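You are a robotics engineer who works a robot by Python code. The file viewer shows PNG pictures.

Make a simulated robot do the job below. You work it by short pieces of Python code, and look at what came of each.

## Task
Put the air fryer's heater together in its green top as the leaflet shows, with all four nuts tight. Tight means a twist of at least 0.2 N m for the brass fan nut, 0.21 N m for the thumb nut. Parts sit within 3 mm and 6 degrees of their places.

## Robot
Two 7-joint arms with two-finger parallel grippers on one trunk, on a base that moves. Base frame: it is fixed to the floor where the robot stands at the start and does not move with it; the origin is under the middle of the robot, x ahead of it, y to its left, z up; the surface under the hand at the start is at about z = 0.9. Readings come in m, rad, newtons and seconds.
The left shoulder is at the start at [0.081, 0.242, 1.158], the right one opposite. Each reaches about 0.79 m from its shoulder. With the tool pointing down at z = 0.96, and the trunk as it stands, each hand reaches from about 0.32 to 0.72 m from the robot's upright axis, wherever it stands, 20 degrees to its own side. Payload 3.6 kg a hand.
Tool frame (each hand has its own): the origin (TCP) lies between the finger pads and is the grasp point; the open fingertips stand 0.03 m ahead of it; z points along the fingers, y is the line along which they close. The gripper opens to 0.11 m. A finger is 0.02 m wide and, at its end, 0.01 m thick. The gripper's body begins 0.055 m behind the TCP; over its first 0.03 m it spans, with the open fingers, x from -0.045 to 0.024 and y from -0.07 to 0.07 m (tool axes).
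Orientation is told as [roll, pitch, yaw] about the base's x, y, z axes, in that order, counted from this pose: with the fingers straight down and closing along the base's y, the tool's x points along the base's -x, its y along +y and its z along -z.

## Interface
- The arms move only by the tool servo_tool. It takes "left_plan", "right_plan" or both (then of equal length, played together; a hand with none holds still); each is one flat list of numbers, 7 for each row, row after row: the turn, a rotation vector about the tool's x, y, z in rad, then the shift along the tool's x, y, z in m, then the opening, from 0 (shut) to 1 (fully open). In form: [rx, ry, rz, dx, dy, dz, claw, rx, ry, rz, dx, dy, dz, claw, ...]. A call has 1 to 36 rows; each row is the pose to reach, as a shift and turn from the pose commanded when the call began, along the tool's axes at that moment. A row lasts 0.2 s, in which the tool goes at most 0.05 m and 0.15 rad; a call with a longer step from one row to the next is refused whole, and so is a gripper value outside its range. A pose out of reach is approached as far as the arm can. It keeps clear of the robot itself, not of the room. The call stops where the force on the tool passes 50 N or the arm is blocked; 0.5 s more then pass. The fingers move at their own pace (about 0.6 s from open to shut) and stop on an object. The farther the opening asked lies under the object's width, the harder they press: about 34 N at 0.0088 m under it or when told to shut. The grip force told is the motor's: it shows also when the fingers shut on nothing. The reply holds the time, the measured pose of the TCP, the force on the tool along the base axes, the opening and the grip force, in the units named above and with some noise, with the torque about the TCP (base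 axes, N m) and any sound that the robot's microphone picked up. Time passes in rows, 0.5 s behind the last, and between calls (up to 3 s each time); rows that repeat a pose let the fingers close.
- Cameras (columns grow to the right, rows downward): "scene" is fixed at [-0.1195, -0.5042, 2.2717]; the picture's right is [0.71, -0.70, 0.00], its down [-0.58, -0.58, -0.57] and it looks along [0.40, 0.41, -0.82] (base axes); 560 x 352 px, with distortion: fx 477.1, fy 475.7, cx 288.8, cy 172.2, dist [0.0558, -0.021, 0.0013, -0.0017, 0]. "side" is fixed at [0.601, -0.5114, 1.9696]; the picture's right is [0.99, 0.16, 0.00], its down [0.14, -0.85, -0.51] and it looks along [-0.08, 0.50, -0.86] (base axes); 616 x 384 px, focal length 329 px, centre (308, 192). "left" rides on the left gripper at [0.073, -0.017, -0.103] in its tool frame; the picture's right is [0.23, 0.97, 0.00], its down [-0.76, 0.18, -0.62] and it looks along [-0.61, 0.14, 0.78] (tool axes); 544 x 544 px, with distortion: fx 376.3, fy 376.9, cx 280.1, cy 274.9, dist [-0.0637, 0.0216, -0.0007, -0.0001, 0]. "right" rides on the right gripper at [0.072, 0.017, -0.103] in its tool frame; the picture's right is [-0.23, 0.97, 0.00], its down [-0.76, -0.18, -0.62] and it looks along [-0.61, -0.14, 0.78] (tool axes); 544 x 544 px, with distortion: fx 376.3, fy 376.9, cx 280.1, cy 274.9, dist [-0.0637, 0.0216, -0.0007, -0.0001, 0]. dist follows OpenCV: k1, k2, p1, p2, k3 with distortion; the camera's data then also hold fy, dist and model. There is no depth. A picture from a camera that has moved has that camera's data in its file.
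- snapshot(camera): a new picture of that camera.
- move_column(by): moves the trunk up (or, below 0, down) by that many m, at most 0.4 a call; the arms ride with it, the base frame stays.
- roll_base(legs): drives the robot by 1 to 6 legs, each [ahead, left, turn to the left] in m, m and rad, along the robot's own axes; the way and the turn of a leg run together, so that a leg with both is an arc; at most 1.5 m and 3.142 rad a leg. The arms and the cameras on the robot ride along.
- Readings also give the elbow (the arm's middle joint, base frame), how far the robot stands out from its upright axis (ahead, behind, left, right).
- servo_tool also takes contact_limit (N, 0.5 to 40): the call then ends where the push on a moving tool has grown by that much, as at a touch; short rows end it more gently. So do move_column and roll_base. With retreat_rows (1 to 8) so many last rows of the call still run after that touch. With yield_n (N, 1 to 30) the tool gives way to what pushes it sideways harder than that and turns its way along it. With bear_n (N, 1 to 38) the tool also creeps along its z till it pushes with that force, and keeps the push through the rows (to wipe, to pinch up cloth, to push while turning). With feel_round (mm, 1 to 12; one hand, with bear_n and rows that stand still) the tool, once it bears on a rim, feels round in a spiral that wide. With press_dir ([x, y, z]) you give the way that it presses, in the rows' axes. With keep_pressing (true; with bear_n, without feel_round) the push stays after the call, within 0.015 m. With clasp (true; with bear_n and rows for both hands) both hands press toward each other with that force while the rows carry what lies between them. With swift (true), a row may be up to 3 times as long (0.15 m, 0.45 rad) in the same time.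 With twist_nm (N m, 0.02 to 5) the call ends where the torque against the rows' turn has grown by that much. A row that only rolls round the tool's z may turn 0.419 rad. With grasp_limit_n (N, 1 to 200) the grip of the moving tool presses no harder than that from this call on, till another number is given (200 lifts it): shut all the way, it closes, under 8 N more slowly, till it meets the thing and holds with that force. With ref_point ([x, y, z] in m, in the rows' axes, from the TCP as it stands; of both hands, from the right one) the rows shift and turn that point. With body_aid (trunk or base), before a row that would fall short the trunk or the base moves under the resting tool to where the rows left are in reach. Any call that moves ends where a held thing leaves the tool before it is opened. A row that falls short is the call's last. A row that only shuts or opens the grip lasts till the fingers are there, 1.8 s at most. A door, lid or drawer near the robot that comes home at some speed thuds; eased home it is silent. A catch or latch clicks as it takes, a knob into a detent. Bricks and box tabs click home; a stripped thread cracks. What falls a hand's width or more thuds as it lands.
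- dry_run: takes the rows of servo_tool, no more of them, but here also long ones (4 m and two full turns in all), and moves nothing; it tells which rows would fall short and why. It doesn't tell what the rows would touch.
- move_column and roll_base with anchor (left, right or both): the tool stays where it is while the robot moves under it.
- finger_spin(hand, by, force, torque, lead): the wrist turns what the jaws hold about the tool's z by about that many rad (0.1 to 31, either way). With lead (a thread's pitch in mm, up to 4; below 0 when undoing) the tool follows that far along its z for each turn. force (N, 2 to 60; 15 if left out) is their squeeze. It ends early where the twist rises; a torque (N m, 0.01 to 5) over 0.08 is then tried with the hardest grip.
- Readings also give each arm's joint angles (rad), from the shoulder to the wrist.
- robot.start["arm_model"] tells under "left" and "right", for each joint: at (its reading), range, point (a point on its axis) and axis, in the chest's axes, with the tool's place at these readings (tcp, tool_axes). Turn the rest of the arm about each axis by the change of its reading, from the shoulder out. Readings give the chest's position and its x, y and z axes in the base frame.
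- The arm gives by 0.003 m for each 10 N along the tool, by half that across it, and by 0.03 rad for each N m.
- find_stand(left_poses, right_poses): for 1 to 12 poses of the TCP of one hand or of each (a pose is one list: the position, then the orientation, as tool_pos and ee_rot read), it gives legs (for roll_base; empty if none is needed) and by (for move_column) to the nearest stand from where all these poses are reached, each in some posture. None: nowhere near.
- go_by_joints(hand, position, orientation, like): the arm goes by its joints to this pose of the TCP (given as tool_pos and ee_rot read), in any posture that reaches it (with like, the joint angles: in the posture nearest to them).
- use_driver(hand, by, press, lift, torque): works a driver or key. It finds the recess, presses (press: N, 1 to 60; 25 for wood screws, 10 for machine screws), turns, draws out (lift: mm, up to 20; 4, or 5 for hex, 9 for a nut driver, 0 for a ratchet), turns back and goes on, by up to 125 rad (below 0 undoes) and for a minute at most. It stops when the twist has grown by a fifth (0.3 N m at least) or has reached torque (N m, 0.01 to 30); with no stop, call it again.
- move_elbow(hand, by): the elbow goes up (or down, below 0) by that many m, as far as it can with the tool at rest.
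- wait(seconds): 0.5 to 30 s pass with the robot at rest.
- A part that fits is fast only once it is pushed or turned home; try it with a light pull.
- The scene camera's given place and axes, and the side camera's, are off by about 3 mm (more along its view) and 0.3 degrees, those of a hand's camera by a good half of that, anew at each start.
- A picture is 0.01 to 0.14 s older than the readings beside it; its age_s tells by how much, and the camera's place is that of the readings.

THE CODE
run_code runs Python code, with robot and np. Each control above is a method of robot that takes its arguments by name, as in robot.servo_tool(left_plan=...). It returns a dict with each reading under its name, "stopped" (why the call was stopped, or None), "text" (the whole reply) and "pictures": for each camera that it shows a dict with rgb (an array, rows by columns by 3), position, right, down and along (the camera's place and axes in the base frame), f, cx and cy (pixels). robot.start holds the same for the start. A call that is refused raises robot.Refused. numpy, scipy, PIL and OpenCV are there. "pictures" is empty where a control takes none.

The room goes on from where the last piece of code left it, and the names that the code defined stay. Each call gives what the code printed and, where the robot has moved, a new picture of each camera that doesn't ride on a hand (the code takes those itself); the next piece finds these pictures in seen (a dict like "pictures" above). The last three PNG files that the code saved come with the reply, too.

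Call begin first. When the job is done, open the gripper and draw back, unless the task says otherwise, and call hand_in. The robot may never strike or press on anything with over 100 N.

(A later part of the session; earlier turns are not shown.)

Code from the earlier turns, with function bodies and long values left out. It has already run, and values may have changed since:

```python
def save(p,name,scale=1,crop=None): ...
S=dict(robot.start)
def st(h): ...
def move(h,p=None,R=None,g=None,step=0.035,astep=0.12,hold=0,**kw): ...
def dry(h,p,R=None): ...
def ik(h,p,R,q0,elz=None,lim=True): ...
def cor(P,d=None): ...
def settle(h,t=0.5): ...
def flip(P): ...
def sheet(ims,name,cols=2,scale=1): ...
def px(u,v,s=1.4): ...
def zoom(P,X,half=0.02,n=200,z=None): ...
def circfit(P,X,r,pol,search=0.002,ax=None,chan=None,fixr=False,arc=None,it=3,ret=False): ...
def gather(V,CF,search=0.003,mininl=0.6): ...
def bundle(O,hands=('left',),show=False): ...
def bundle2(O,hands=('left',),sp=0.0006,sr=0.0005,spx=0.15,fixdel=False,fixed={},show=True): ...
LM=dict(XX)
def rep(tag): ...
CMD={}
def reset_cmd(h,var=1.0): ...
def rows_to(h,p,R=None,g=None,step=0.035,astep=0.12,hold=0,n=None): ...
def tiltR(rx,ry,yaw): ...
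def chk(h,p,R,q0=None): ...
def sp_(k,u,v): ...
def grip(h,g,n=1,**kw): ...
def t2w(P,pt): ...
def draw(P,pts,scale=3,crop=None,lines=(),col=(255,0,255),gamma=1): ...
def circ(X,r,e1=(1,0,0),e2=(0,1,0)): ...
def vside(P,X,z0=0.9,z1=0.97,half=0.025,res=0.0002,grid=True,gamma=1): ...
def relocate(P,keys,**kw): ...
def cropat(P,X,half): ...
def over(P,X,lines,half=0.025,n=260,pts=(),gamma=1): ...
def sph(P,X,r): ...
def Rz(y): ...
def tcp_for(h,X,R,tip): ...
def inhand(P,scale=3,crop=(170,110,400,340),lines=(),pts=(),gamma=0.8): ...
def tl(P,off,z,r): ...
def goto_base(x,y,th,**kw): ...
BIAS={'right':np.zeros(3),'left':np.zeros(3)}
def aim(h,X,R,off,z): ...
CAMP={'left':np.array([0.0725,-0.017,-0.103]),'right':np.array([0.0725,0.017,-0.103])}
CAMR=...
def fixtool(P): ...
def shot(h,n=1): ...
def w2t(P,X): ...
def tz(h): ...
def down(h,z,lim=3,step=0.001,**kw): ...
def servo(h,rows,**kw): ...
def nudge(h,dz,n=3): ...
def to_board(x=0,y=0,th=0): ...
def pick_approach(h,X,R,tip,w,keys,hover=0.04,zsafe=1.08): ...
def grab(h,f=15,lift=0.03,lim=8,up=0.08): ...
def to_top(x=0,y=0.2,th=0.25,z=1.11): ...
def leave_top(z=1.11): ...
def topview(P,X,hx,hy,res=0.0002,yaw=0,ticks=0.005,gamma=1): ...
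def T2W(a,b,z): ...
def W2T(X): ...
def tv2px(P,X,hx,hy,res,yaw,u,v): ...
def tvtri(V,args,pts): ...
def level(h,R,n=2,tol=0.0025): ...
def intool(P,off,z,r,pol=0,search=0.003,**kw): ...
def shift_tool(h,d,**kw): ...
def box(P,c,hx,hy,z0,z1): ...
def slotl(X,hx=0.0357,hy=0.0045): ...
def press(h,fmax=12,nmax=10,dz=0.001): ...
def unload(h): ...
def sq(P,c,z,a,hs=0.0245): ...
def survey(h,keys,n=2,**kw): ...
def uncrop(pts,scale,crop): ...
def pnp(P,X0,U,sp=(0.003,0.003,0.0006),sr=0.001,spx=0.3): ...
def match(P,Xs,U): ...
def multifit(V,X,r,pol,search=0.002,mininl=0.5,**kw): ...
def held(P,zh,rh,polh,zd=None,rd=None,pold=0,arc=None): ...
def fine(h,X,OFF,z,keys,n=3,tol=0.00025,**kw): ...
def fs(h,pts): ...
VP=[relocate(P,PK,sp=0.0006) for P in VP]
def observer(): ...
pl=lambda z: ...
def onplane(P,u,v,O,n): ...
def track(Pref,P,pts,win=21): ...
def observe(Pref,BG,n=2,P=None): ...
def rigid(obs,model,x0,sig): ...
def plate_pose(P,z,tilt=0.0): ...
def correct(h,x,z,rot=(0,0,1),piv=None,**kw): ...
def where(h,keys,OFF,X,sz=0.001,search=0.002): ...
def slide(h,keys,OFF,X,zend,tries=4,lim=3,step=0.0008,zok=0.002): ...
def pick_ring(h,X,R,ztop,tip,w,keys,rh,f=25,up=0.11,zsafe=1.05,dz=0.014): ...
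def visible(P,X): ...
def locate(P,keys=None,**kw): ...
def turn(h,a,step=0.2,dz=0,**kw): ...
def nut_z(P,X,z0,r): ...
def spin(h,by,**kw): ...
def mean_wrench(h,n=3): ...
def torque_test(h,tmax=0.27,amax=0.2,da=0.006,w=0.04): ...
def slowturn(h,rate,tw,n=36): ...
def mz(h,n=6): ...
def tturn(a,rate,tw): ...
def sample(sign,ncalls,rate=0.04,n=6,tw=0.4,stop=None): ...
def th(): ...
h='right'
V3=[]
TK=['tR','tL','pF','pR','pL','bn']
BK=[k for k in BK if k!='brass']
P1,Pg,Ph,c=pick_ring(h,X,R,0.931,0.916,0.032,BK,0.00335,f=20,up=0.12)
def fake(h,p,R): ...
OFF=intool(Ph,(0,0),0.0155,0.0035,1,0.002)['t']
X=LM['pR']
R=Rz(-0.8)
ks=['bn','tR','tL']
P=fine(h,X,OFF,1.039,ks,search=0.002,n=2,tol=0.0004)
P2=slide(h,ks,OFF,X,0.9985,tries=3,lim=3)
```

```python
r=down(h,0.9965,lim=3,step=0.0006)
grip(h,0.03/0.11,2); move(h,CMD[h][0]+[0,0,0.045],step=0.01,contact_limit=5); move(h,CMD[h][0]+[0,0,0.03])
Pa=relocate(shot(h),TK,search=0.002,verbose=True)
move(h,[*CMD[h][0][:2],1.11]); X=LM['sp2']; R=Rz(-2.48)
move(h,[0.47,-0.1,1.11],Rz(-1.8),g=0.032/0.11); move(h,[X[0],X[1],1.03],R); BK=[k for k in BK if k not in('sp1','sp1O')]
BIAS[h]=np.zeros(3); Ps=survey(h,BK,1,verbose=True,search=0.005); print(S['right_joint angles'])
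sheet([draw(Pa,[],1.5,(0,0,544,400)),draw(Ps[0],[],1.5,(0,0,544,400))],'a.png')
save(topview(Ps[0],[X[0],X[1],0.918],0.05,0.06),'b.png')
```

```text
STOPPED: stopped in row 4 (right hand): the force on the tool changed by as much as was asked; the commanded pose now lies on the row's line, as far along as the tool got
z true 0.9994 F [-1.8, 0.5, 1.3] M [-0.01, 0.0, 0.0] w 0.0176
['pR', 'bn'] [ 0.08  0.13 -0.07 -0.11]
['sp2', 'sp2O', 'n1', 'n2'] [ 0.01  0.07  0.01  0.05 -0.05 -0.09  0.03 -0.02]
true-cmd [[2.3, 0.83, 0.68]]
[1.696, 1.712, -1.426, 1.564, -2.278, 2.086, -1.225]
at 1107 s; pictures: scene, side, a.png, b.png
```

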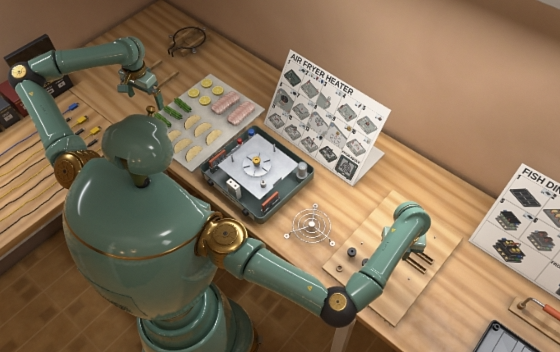

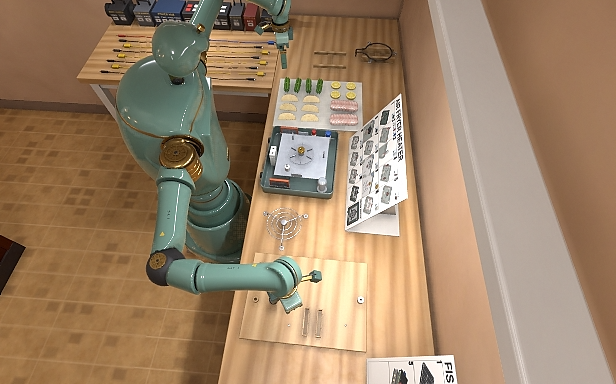

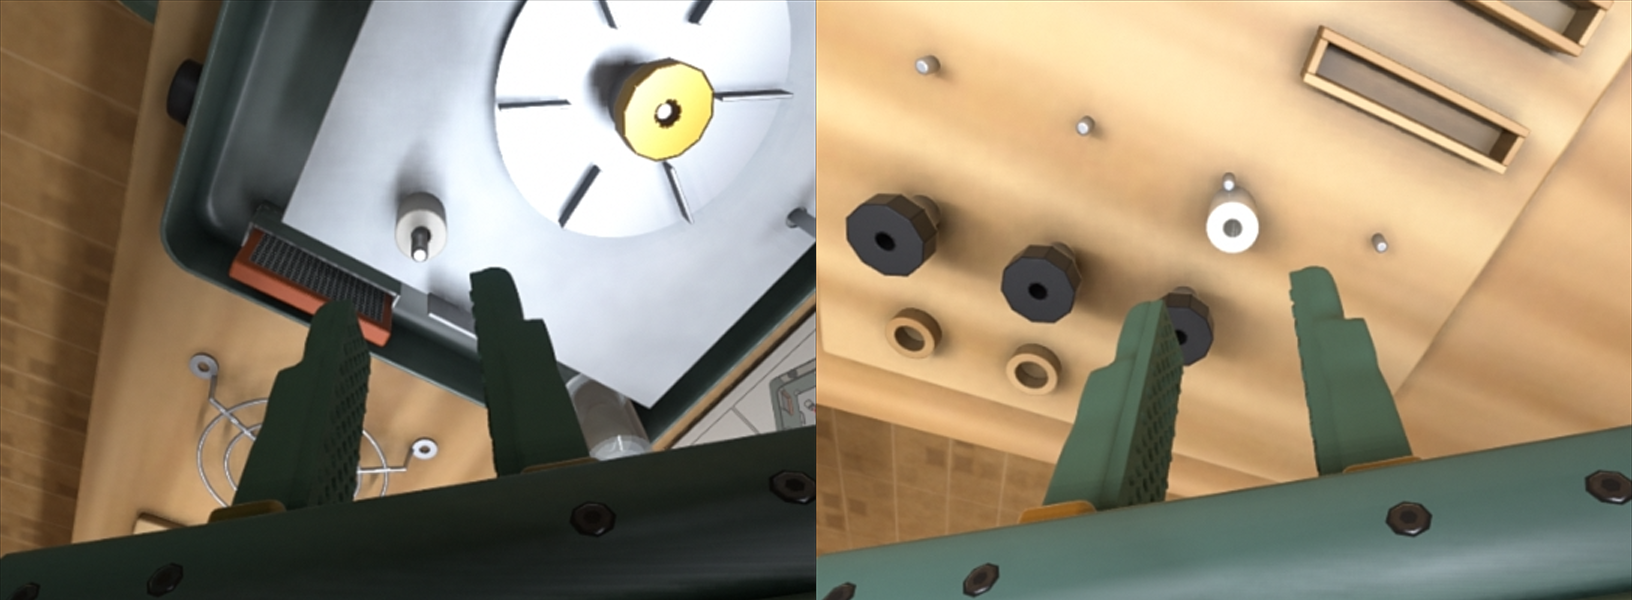

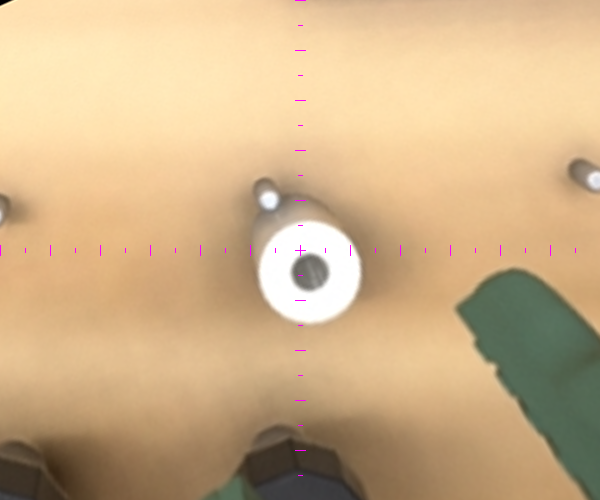

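```python
P1,Pg,Ph,c=pick_ring(h,X,R,0.931,0.917,0.030,BK,0.00335,f=20,up=0.12)
zt=0.5*(P1['tool'][0][2]+Pg['tool'][0][2])-0.931; print('zt',zt,P1['tool'][0],Pg['tool'][0])
OFF=intool(Ph,(0,0),zt,0.0035,1,0.002)['t']; print(OFF*1000)
BK=[k for k in BK if k not in('sp2','sp2O')]
X=LM['pF']; R=Rz(-1.2)
move(h,[0.47,-0.1,1.11],Rz(-1.8)); BIAS[h]=np.zeros(3); move(h,[0.47,0.15,1.11],R)
move(h,aim(h,X,R,OFF,1.10),R); move(h,aim(h,X,R,OFF,1.069),R); level(h,R)
P=fine(h,X,OFF,1.069,TK,search=0.002,verbose=True,tol=0.0004)
sheet([inhand(Q,lines=[circ(t2w(Q,OFF),0.00335),circ(t2w(Q,OFF),0.0096)]) for Q in(P1,Pg,Ph)],'a.png',cols=3,scale=0.7)
save(draw(P,[LM[k] for k in TK],2,(0,0,544,400),[circ(t2w(P,OFF),0.0035)]),'b.png')
```

```text
rpy [-0.004, 0.003, -2.473]
['sp2', 'sp2O', 'n2'] [ 0.03  0.01 -0.01  0.15 -0.03 -0.17]
true-cmd [[1.78, 0.85, 0.48]]
above [ 0.2719 -0.1437 33.    ] 1.0
right p [ 0.5058 -0.3016  0.9455] rpy [-0.004  0.003 -2.473] F [-0.1, -0.1, 0.3] M [0.0, 0.0, 0.0] w 0.0296 gf 0.1 stop None
down [-0.9345  0.0496 16.    ] 1.0
right p [ 0.5061 -0.3014  0.9453] rpy [-0.006  0.003 -2.473] F [-0.6, 0.1, 0.1] M [-0.01, 0.04, -0.01] w 0.0179 gf 18.8 stop None
right p [ 0.505  -0.3029  0.9714] rpy [-0.006  0.003 -2.473] F [0.0, 0.6, -0.4] M [-0.01, 0.01, -0.01] w 0.0179 gf 18.9 stop None
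held [-1.6296  0.1568 16.    ] 3.358250030744427 0.8055555555555556
held [-1.7588 -0.1319 16.    ] 3.5227994151083517 0.9861111111111112
zt 0.01590950105949185 [ 0.5073 -0.3023  0.9469] [ 0.5074 -0.3022  0.9469]
[-1.702  -0.1185 15.9095]
rpy [0.008, -0.001, -1.208]
['pF', 'pR', 'bn'] [-0.19  0.04 -0.01  0.18  0.2  -0.23]
err mm [1.1  1.11 1.23]
['pF', 'pR', 'bn'] [-0.15  0.05 -0.09  0.25  0.25 -0.28]
err mm [ 0.58 -0.17 -0.03]
['pF', 'pR', 'bn'] [-0.14  0.05 -0.09  0.23  0.25 -0.25]
err mm [ 0.59 -0.29 -0.02]
['pF', 'pR', 'bn'] [-0.16  0.05 -0.02  0.26  0.19 -0.3 ]
err mm [-0.59  0.53  0.33]
at 1125 s; pictures: scene, side, a.png, b.png
```

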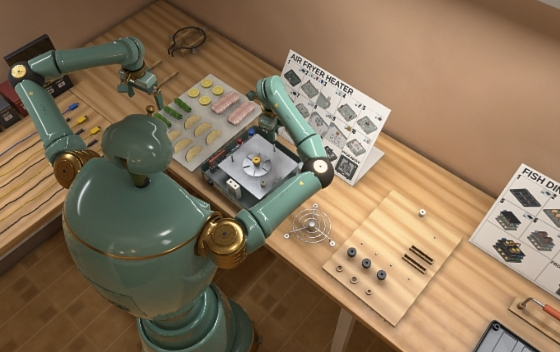

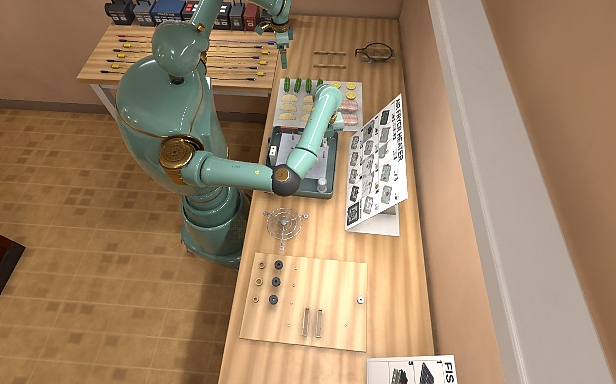

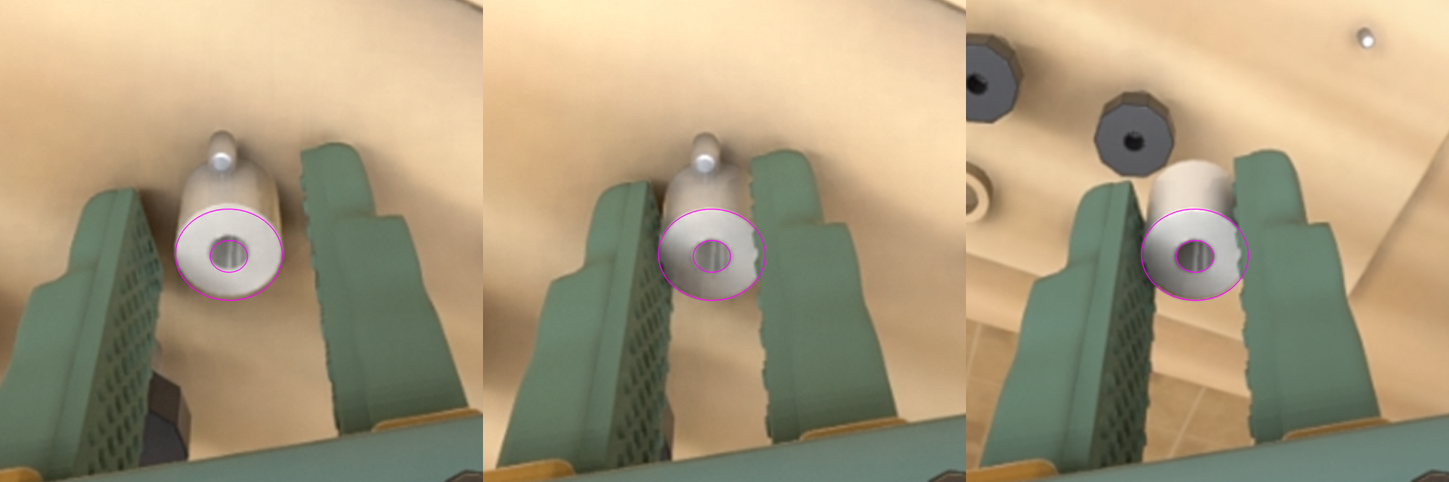

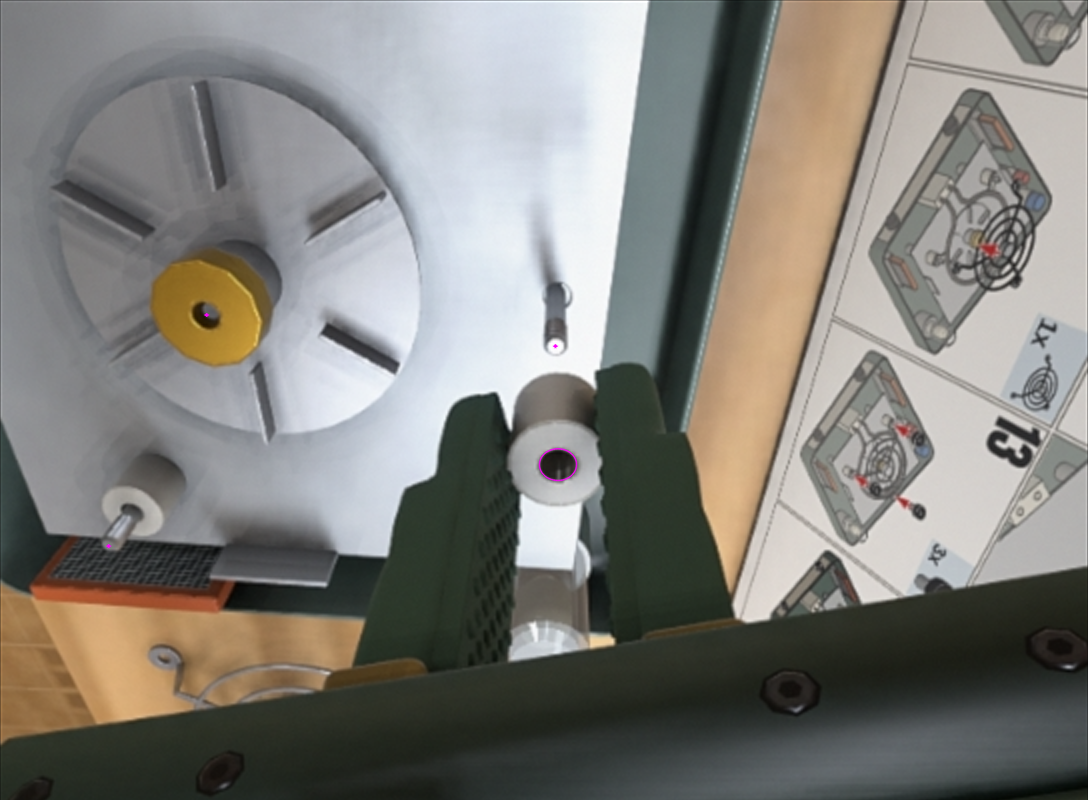

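```python
ks=['bn','tR','tL','pR']
move(h,aim(h,X,R,OFF,1.0395),R,step=0.006)
P=fine(h,X,OFF,1.0395,ks,search=0.002,n=2,tol=0.0005)
P2=slide(h,ks,OFF,X,0.9993,tries=3,lim=3)
sheet([inhand(Q,lines=[circ(t2w(Q,OFF),0.0035)]) for Q in(P,P2)],'a.png',cols=2,scale=0.7)
```

```text
err mm [ 0.05 -0.88 -0.7 ]
err mm [-0.1  -0.29 -0.12]
   tcp [0.54   0.2427 1.0137] err [1.26 0.19] F [0.0, 1.5, -0.3] M [0.0, 0.0, 0.02] [0.008, -0.001, -1.208]
   tcp [0.5399 0.2433 0.9996] err [1.17 0.85] F [-0.6, -0.5, 2.5] M [-0.01, 0.02, -0.02] [0.008, -0.001, -1.208]
down
at 1139 s; pictures: scene, side, a.png
```

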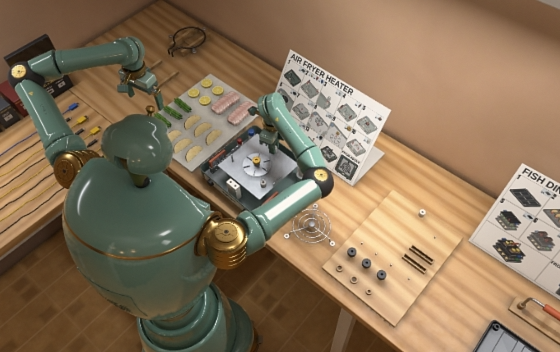

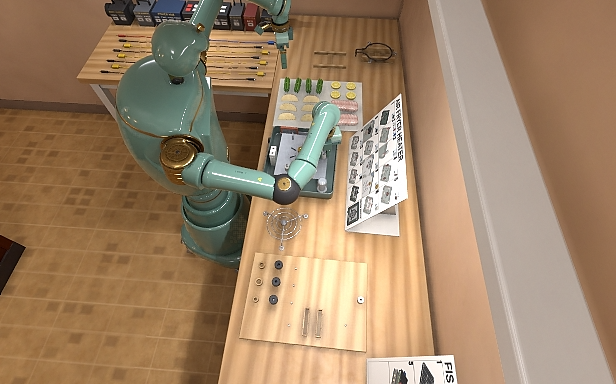

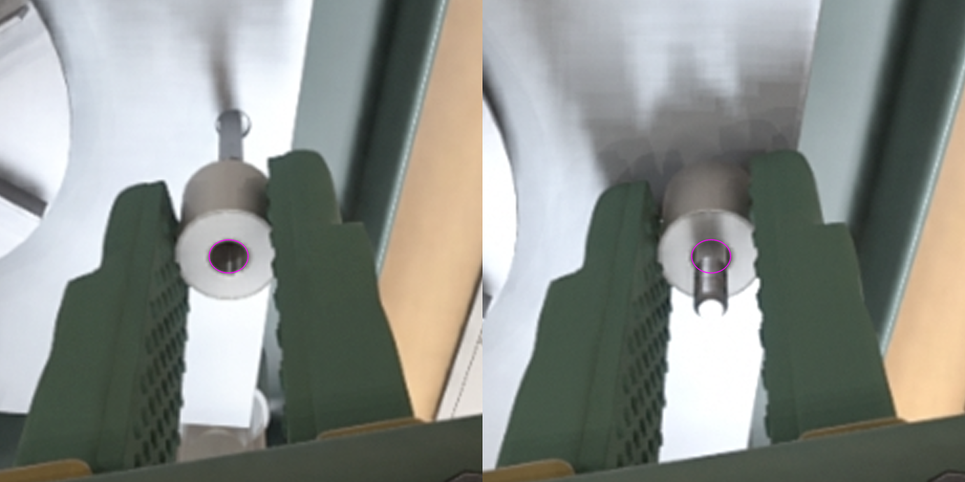

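```python
grip(h,0.03/0.11,2); move(h,CMD[h][0]+[0,0,0.045],step=0.01,contact_limit=5); move(h,CMD[h][0]+[0,0,0.03])
Pa=relocate(shot(h),TK,search=0.002,verbose=True)
move(h,[*CMD[h][0][:2],1.11]); move(h,[0.47,0.13,1.11],Rz(-1.2)); move(h,[0.48,-0.05,1.11],Rz(-1.0))
st('left')
goto_base(0.0,-0.02,0.1); goto_base(0.07,-0.02,0.1); BIAS[h]=np.zeros(3)
st('right'); st('left')
X=LM['sp3']
for yaw in(-0.3,-1.0,-1.5): print(yaw,dry(h,[X[0],X[1],1.03],Rz(yaw))[:200],dry(h,[X[0],X[1],0.946],Rz(yaw))[:200])
save(draw(Pa,[],1.5,(0,0,544,400)),'a.png')
```

```text
['pF', 'pR', 'bn'] [-0.14  0.02 -0.08  0.21  0.22 -0.18]
left p [0.3158 0.6188 1.1213] rpy [ 0.006 -0.002  0.297] F [-0.2, 0.5, 0.4] M [-0.01, -0.01, 0.01] w 0.1097 gf 0.0 stop None
base [-0.0038, -0.0185, 0.093] None []
base [0.0738, -0.0203, 0.1] None []
right p [ 0.4927 -0.3568  1.1108] rpy [-0.004  0.003 -1.195] F [-0.5, 0.5, -1.1] M [0.0, -0.04, -0.02] w 0.0299 gf 0.0 stop None
left p [0.4593 0.3307 1.1207] rpy [ 0.007 -0.004  0.103] F [0.8, -1.0, -0.4] M [0.01, -0.05, -0.03] w 0.1097 gf 0.0 stop None
-0.3 every row is in reach every row is in reach
-1.0 every row is in reach every row is in reach
-1.5 every row is in reach every row is in reach
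at 1150 s; pictures: scene, side, a.png
```

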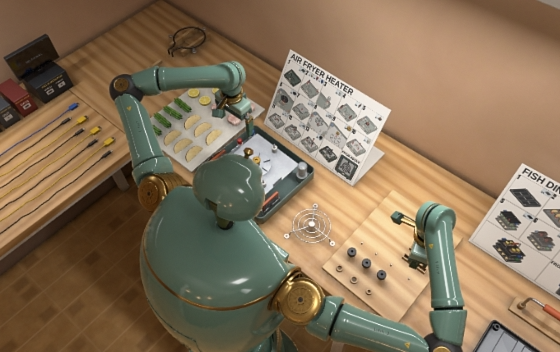

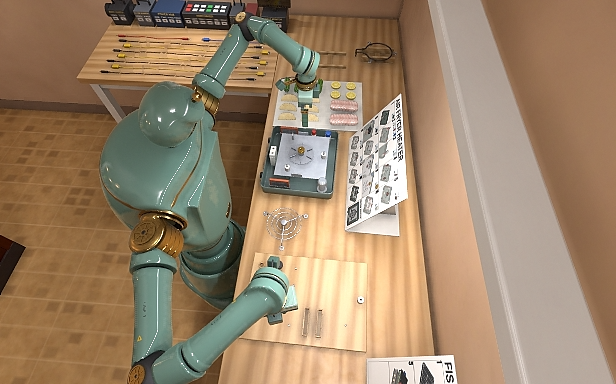

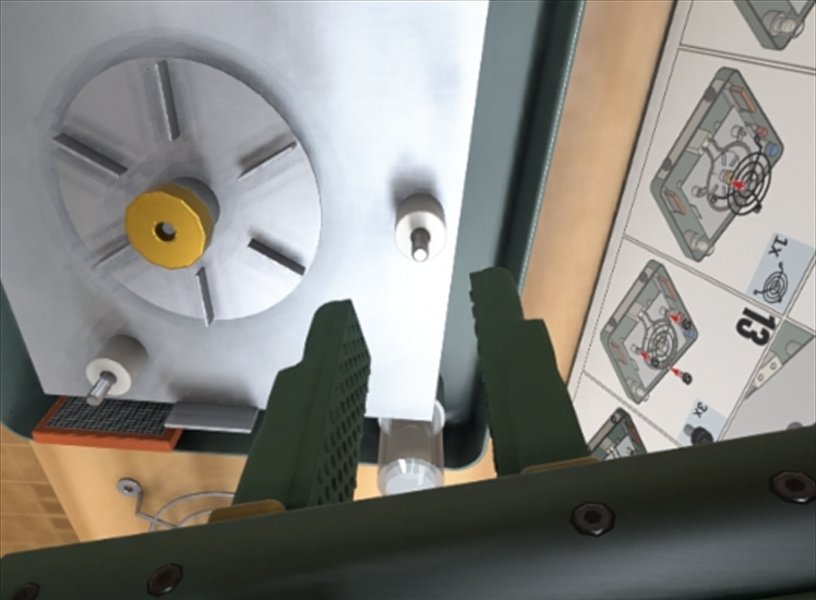

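```python
R=Rz(-0.6)
move(h,[X[0],X[1],1.04],R,g=0.032/0.11)
Ps=survey(h,BK,1,verbose=True,search=0.005)
P1,Pg,Ph,c=pick_ring(h,X,R,0.931,0.916,0.032,BK,0.00335,f=20,up=0.12)
zt=0.5*(P1['tool'][0][2]+Pg['tool'][0][2])-0.931; print('zt',zt,P1['tool'][0],Pg['tool'][0])
OFF=intool(Ph,(0,0),zt,0.0035,1,0.002)['t']; print(OFF*1000)
BK=[k for k in BK if k not in('sp3','sp3O')]
sheet([inhand(Q,lines=[circ(t2w(Q,OFF),0.00335),circ(t2w(Q,OFF),0.0096)]) for Q in(P1,Pg,Ph)],'a.png',cols=3,scale=0.7)
```

```text
['sp3', 'sp3O'] [ 0.01  0.01 -0.01 -0.01]
true-cmd [[3.04, 0.5, 0.46]]
rpy [-0.003, 0.001, -0.602]
['sp3', 'sp3O'] [ 0.01 -0.09 -0.01  0.09]
true-cmd [[4.47, 0.22, 2.23]]
above [ 0.4313  0.6506 33.    ] 1.0
right p [ 0.7259 -0.2553  0.9454] rpy [-0.003  0.001 -0.602] F [0.1, -0.4, 0.0] M [0.02, 0.01, 0.02] w 0.0321 gf 0.0 stop None
down [-0.749   0.1318 15.    ] 1.0
right p [ 0.7269 -0.2545  0.9456] rpy [-0.004  0.003 -0.602] F [0.4, 1.3, 1.7] M [-0.08, -0.04, -0.01] w 0.0176 gf 20.0 stop None
right p [ 0.7253 -0.2552  0.9697] rpy [-0.004  0.003 -0.602] F [0.1, -0.3, 0.1] M [-0.01, -0.01, 0.0] w 0.0176 gf 20.2 stop None
held [-0.4573 -0.1326 15.    ] 3.511434065458613 1.0
held [-0.4675 -0.1168 15.    ] 3.5035074554398227 1.0
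zt 0.017345168369943154 [ 0.7318 -0.2552  0.9481] [ 0.7319 -0.2545  0.9486]
[-1.8747 -0.4665 17.3452]
at 1162 s; pictures: scene, side, a.png
```

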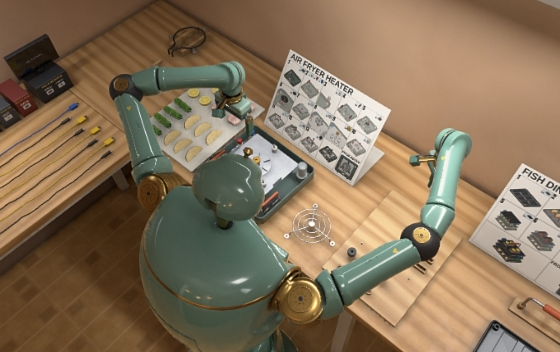

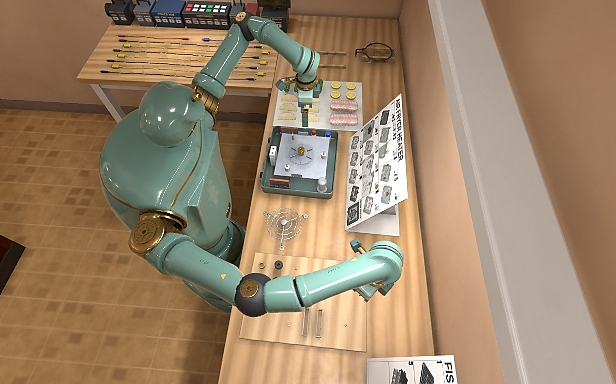

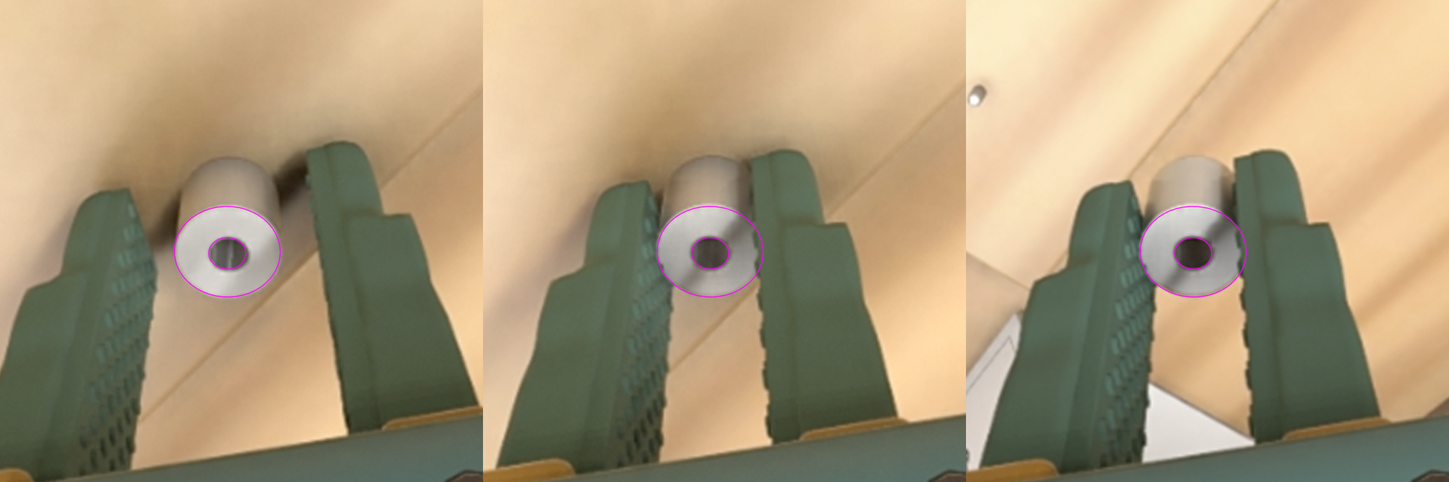

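```python
OFF=intool(Ph,(0,0),0.0148,0.0035,1,0.002)['t']; print(OFF*1000)
move(h,[0.6,-0.25,1.11]); move(h,[0.50,-0.2,1.11],Rz(-1.2))
goto_base(0.0,-0.02,0.1); goto_base(0.0,0.2,0.3); BIAS[h]=np.zeros(3); st(h)
X=LM['pL']; R=Rz(-0.9)
for yaw in (0,-0.5,-0.9): print(yaw,dry(h,[X[0],X[1],1.0],Rz(yaw))[:200])
move(h,[0.44,0.2,1.11],R); move(h,aim(h,X,R,OFF,1.10),R)
Ps=survey(h,TK,1,verbose=True,search=0.004)
move(h,aim(h,X,R,OFF,1.069),R); level(h,R)
P=fine(h,X,OFF,1.069,TK,search=0.002,verbose=True,tol=0.0005,n=2)
save(draw(P,[LM[k] for k in TK],2,(0,0,544,400),[circ(t2w(P,OFF),0.0035)]),'b.png'); print(S['right_joint angles'])
```

```text
[-0.3443 -0.0862 14.8   ]
base [-0.0025, -0.0219, 0.098] None []
base [0.0028, 0.2051, 0.296] None []
right p [0.4568 0.1116 1.111 ] rpy [-0.005  0.    -1.005] F [0.3, 0.5, -0.4] M [0.03, -0.01, -0.03] w 0.0176 gf 20.5 stop None
0 every row is in reach
-0.5 every row is in reach
-0.9 every row is in reach
['tR', 'tL', 'pL'] [ 0.05 -0.01  0.04 -0.06 -0.08  0.04]
true-cmd [[-1.41, -0.14, -0.71]]
rpy [-0.005, -0.008, -0.896]
['tR', 'tL', 'pL', 'bn'] [-0.01 -0.    0.01 -0.07 -0.07  0.1   0.1  -0.07]
err mm [0.01 0.95 0.69]
['tR', 'tL', 'pL', 'bn'] [-0.02  0.05 -0.03 -0.07 -0.07  0.06  0.14 -0.05]
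err mm [-0.25 -0.12 -0.33]
[1.744, 0.262, -1.34, 1.782, -2.318, 2.267, -1.236]
at 1173 s; pictures: scene, side, b.png
```

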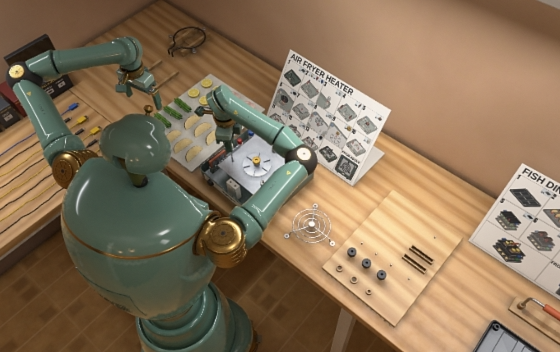

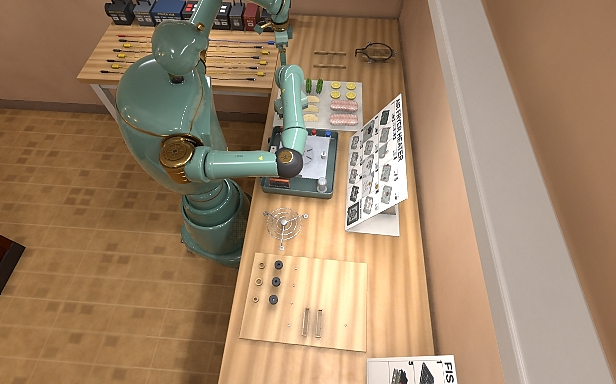

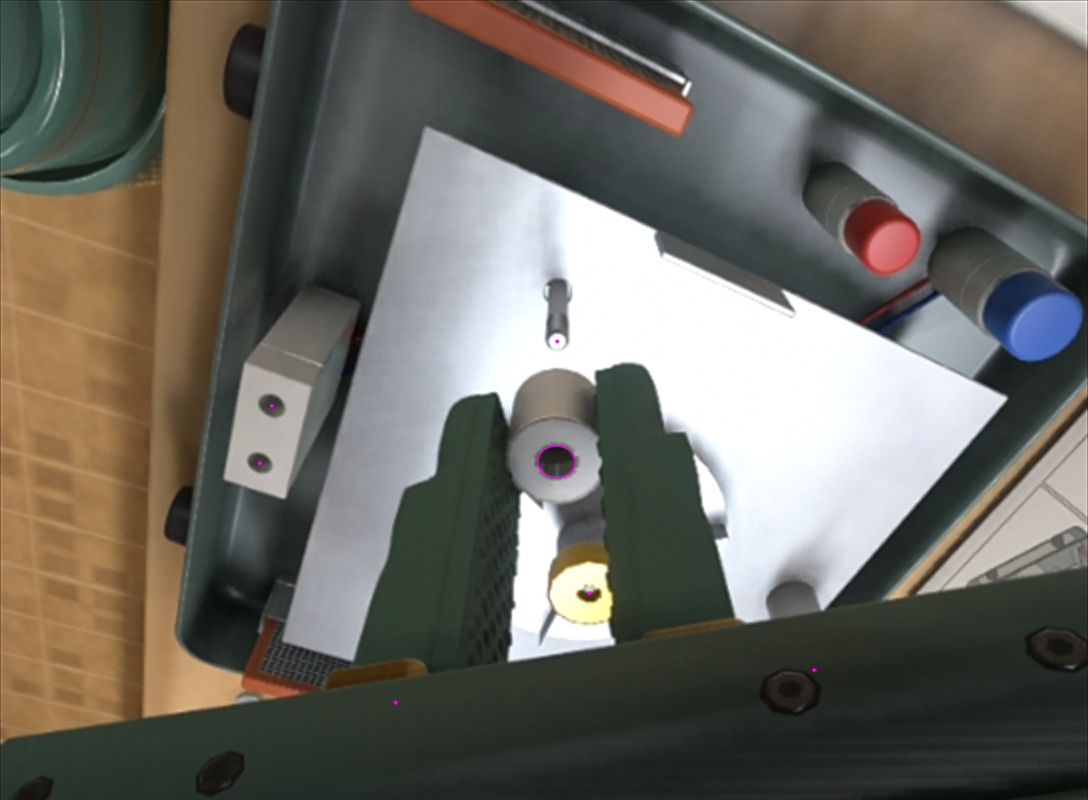

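```python
ks=['bn','tR','tL']; R=Rz(-1.35)
move(h,aim(h,X,R,OFF,1.069),R); level(h,R)
P=fine(h,X,OFF,1.069,TK,search=0.002,verbose=True,tol=0.0005,n=1)
move(h,aim(h,X,R,OFF,1.0385),R,step=0.006)
P=fine(h,X,OFF,1.0385,ks,search=0.002,n=2,tol=0.0005)
P2=slide(h,ks,OFF,X,0.9983,tries=3,lim=3)
sheet([inhand(Q,lines=[circ(t2w(Q,OFF),0.0035)]) for Q in(P,P2)],'a.png',cols=2,scale=0.7)
```

```text
rpy [0.0, -0.002, -1.346]
['tR', 'tL', 'pF', 'pL'] [ 0.04  0.16 -0.1  -0.03 -0.   -0.22  0.05  0.06]
err mm [-0.04  0.6   0.31]
['tR', 'tL', 'pF', 'pL'] [ 0.01  0.11 -0.09 -0.03  0.03 -0.24  0.04  0.11]
err mm [ 0.21 -0.36 -0.13]
err mm [-0.42 -0.51 -0.49]
err mm [-0.46 -0.47 -0.39]
err mm [ 0.29  0.21 -0.35]
   tcp [0.4085 0.3104 1.0129] err [-0.15  0.67] F [1.8, 0.9, 0.6] M [0.02, 0.0, 0.02] [0.0, -0.002, -1.346]
   tcp [0.4089 0.31   0.9998] err [0.27 0.23] F [1.3, 2.2, -0.7] M [0.02, -0.01, 0.01] [0.0, -0.002, -1.346]
down
at 1190 s; pictures: scene, side, a.png
```

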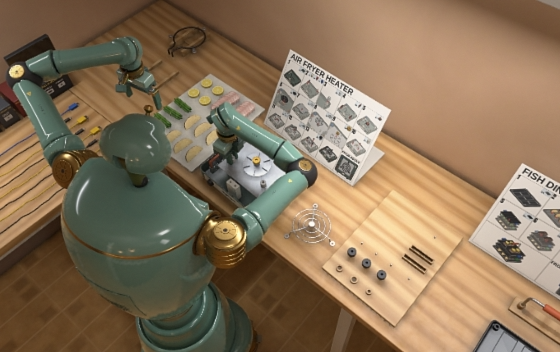

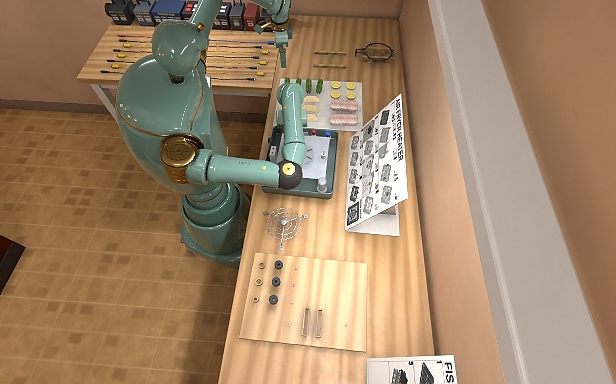

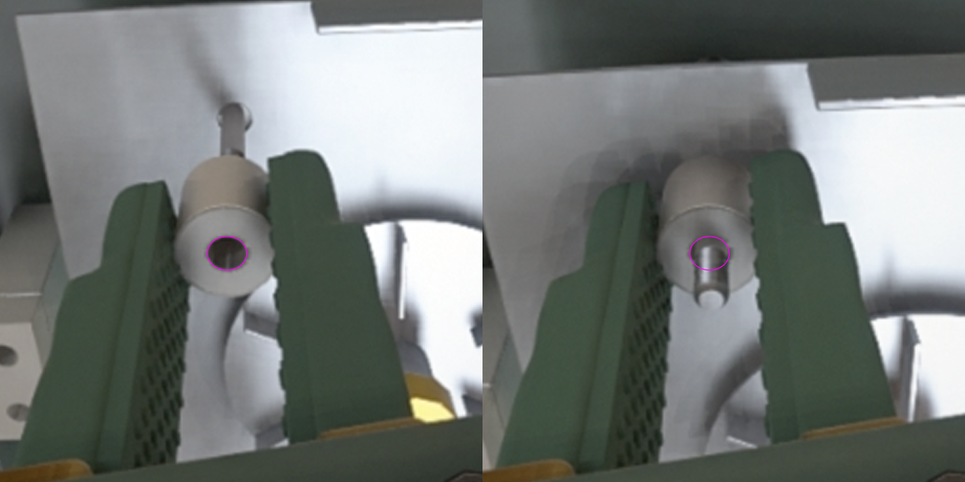

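```python
r=down(h,0.997,lim=4,step=0.0006)
grip(h,0.028/0.11,2); move(h,CMD[h][0]+[0,0,0.045],step=0.01,contact_limit=5); move(h,CMD[h][0]+[0,0,0.04])
V4=[]
for p,yaw in [((0.45,0.25,1.11),-1.5),((0.46,0.22,1.11),0.0),((0.45,0.23,1.11),-2.4)]:
    move(h,p,Rz(yaw),g=0.9)
    P=relocate(shot(h,2),TK,search=0.002,sp=np.array([0.003,0.003,0.0006]),verbose=True); V4.append(P)
sheet([draw(P,[],1.0,(0,0,544,400)) for P in V4],'a.png',cols=3)
ims=[]
for P in V4:
    for k in('pF','pR','pL'):
        X=LM[k]; ims.append(over(P,[X[0],X[1],0.98],[circ([X[0],X[1],0.983],0.0096),circ([X[0],X[1],0.963],0.0096)],0.022,n=200))
sheet(ims,'b.png',cols=5)
```

```text
STOPPED: stopped in row 4 (right hand): the force on the tool changed by as much as was asked; the commanded pose now lies on the row's line, as far along as the tool got
z true 0.9998 F [0.8, 1.0, -1.2] M [0.02, -0.02, -0.03] w 0.0176
['tR', 'tL', 'pF', 'pR', 'bn'] [ 0.11  0.02  0.1  -0.05 -0.09 -0.09 -0.12  0.05  0.    0.03]
['pF', 'pR', 'bn'] [ 0.07 -0.24 -0.01  0.09 -0.04  0.03]
['tR', 'tL', 'pR', 'pL', 'bn'] [ 0.05 -0.13  0.11 -0.03 -0.13  0.14 -0.02  0.14  0.02 -0.15]
at 1203 s; pictures: scene, side, a.png, b.png
```

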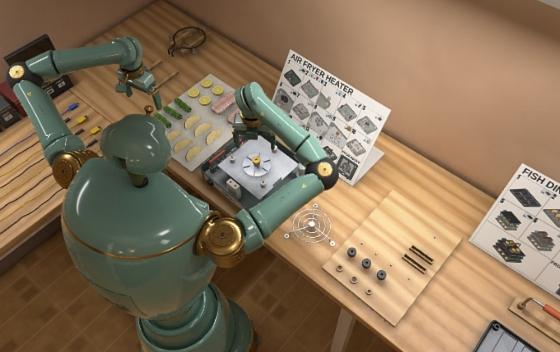

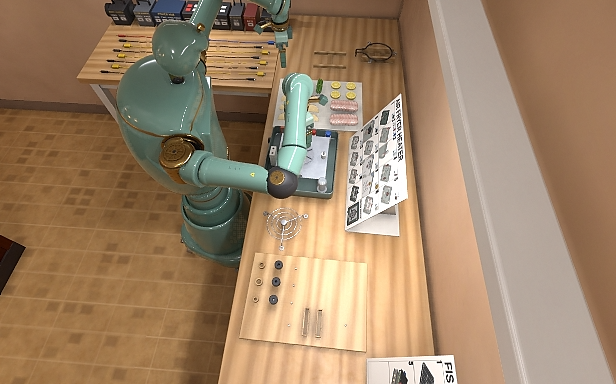

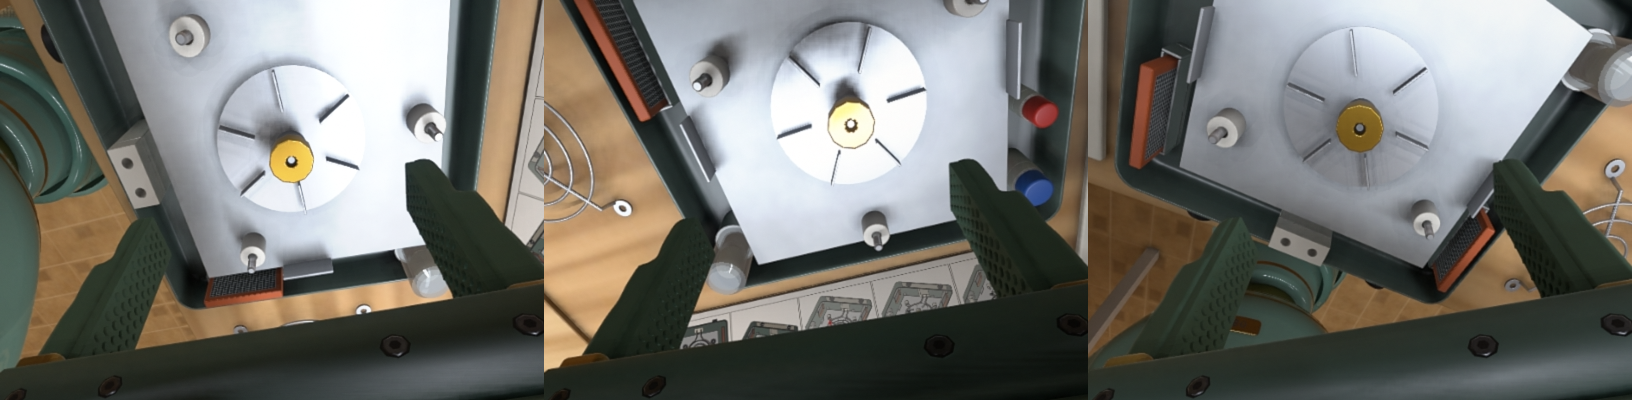

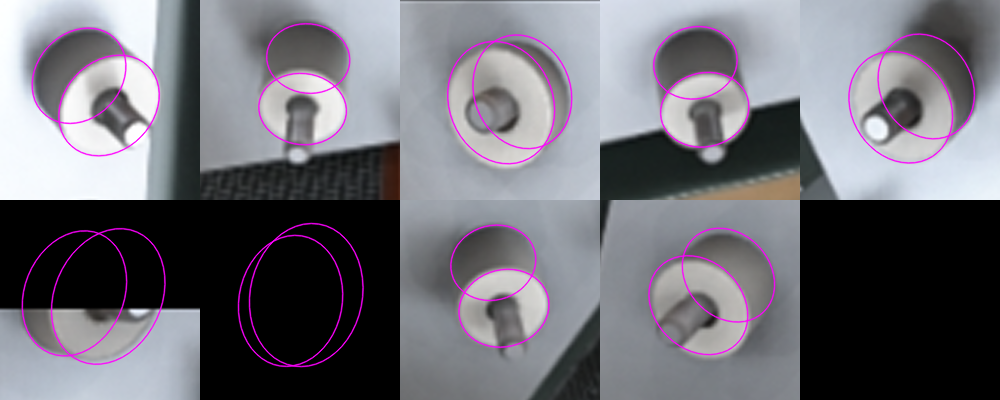

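```python
VGd=[]
move(h,[0.45,0.1,1.12],Rz(-1.5),g=1.0)
for p,yaw in [((0.436,-0.03,1.09),-1.5),((0.43,-0.04,1.09),-2.6),((0.45,-0.04,1.09),-3.6),((0.43,-0.03,1.09),-0.6),((0.42,-0.03,1.09),0.1)]:
    move(h,p,Rz(yaw),g=1.0); VGd.append(shot(h,2))
print(S['right_joint angles'])
sheet([draw(P,[],1.0,(0,0,544,400)) for P in VGd],'a.png',cols=3)
sheet([draw(P,[],1.5,(50,0,450,300)) for P in VP[5:8]],'b.png',cols=3)
```

```text
[1.927, 1.435, -1.391, 2.314, -2.143, 2.318, -2.883]
at 1218 s; pictures: scene, side, a.png, b.png
```

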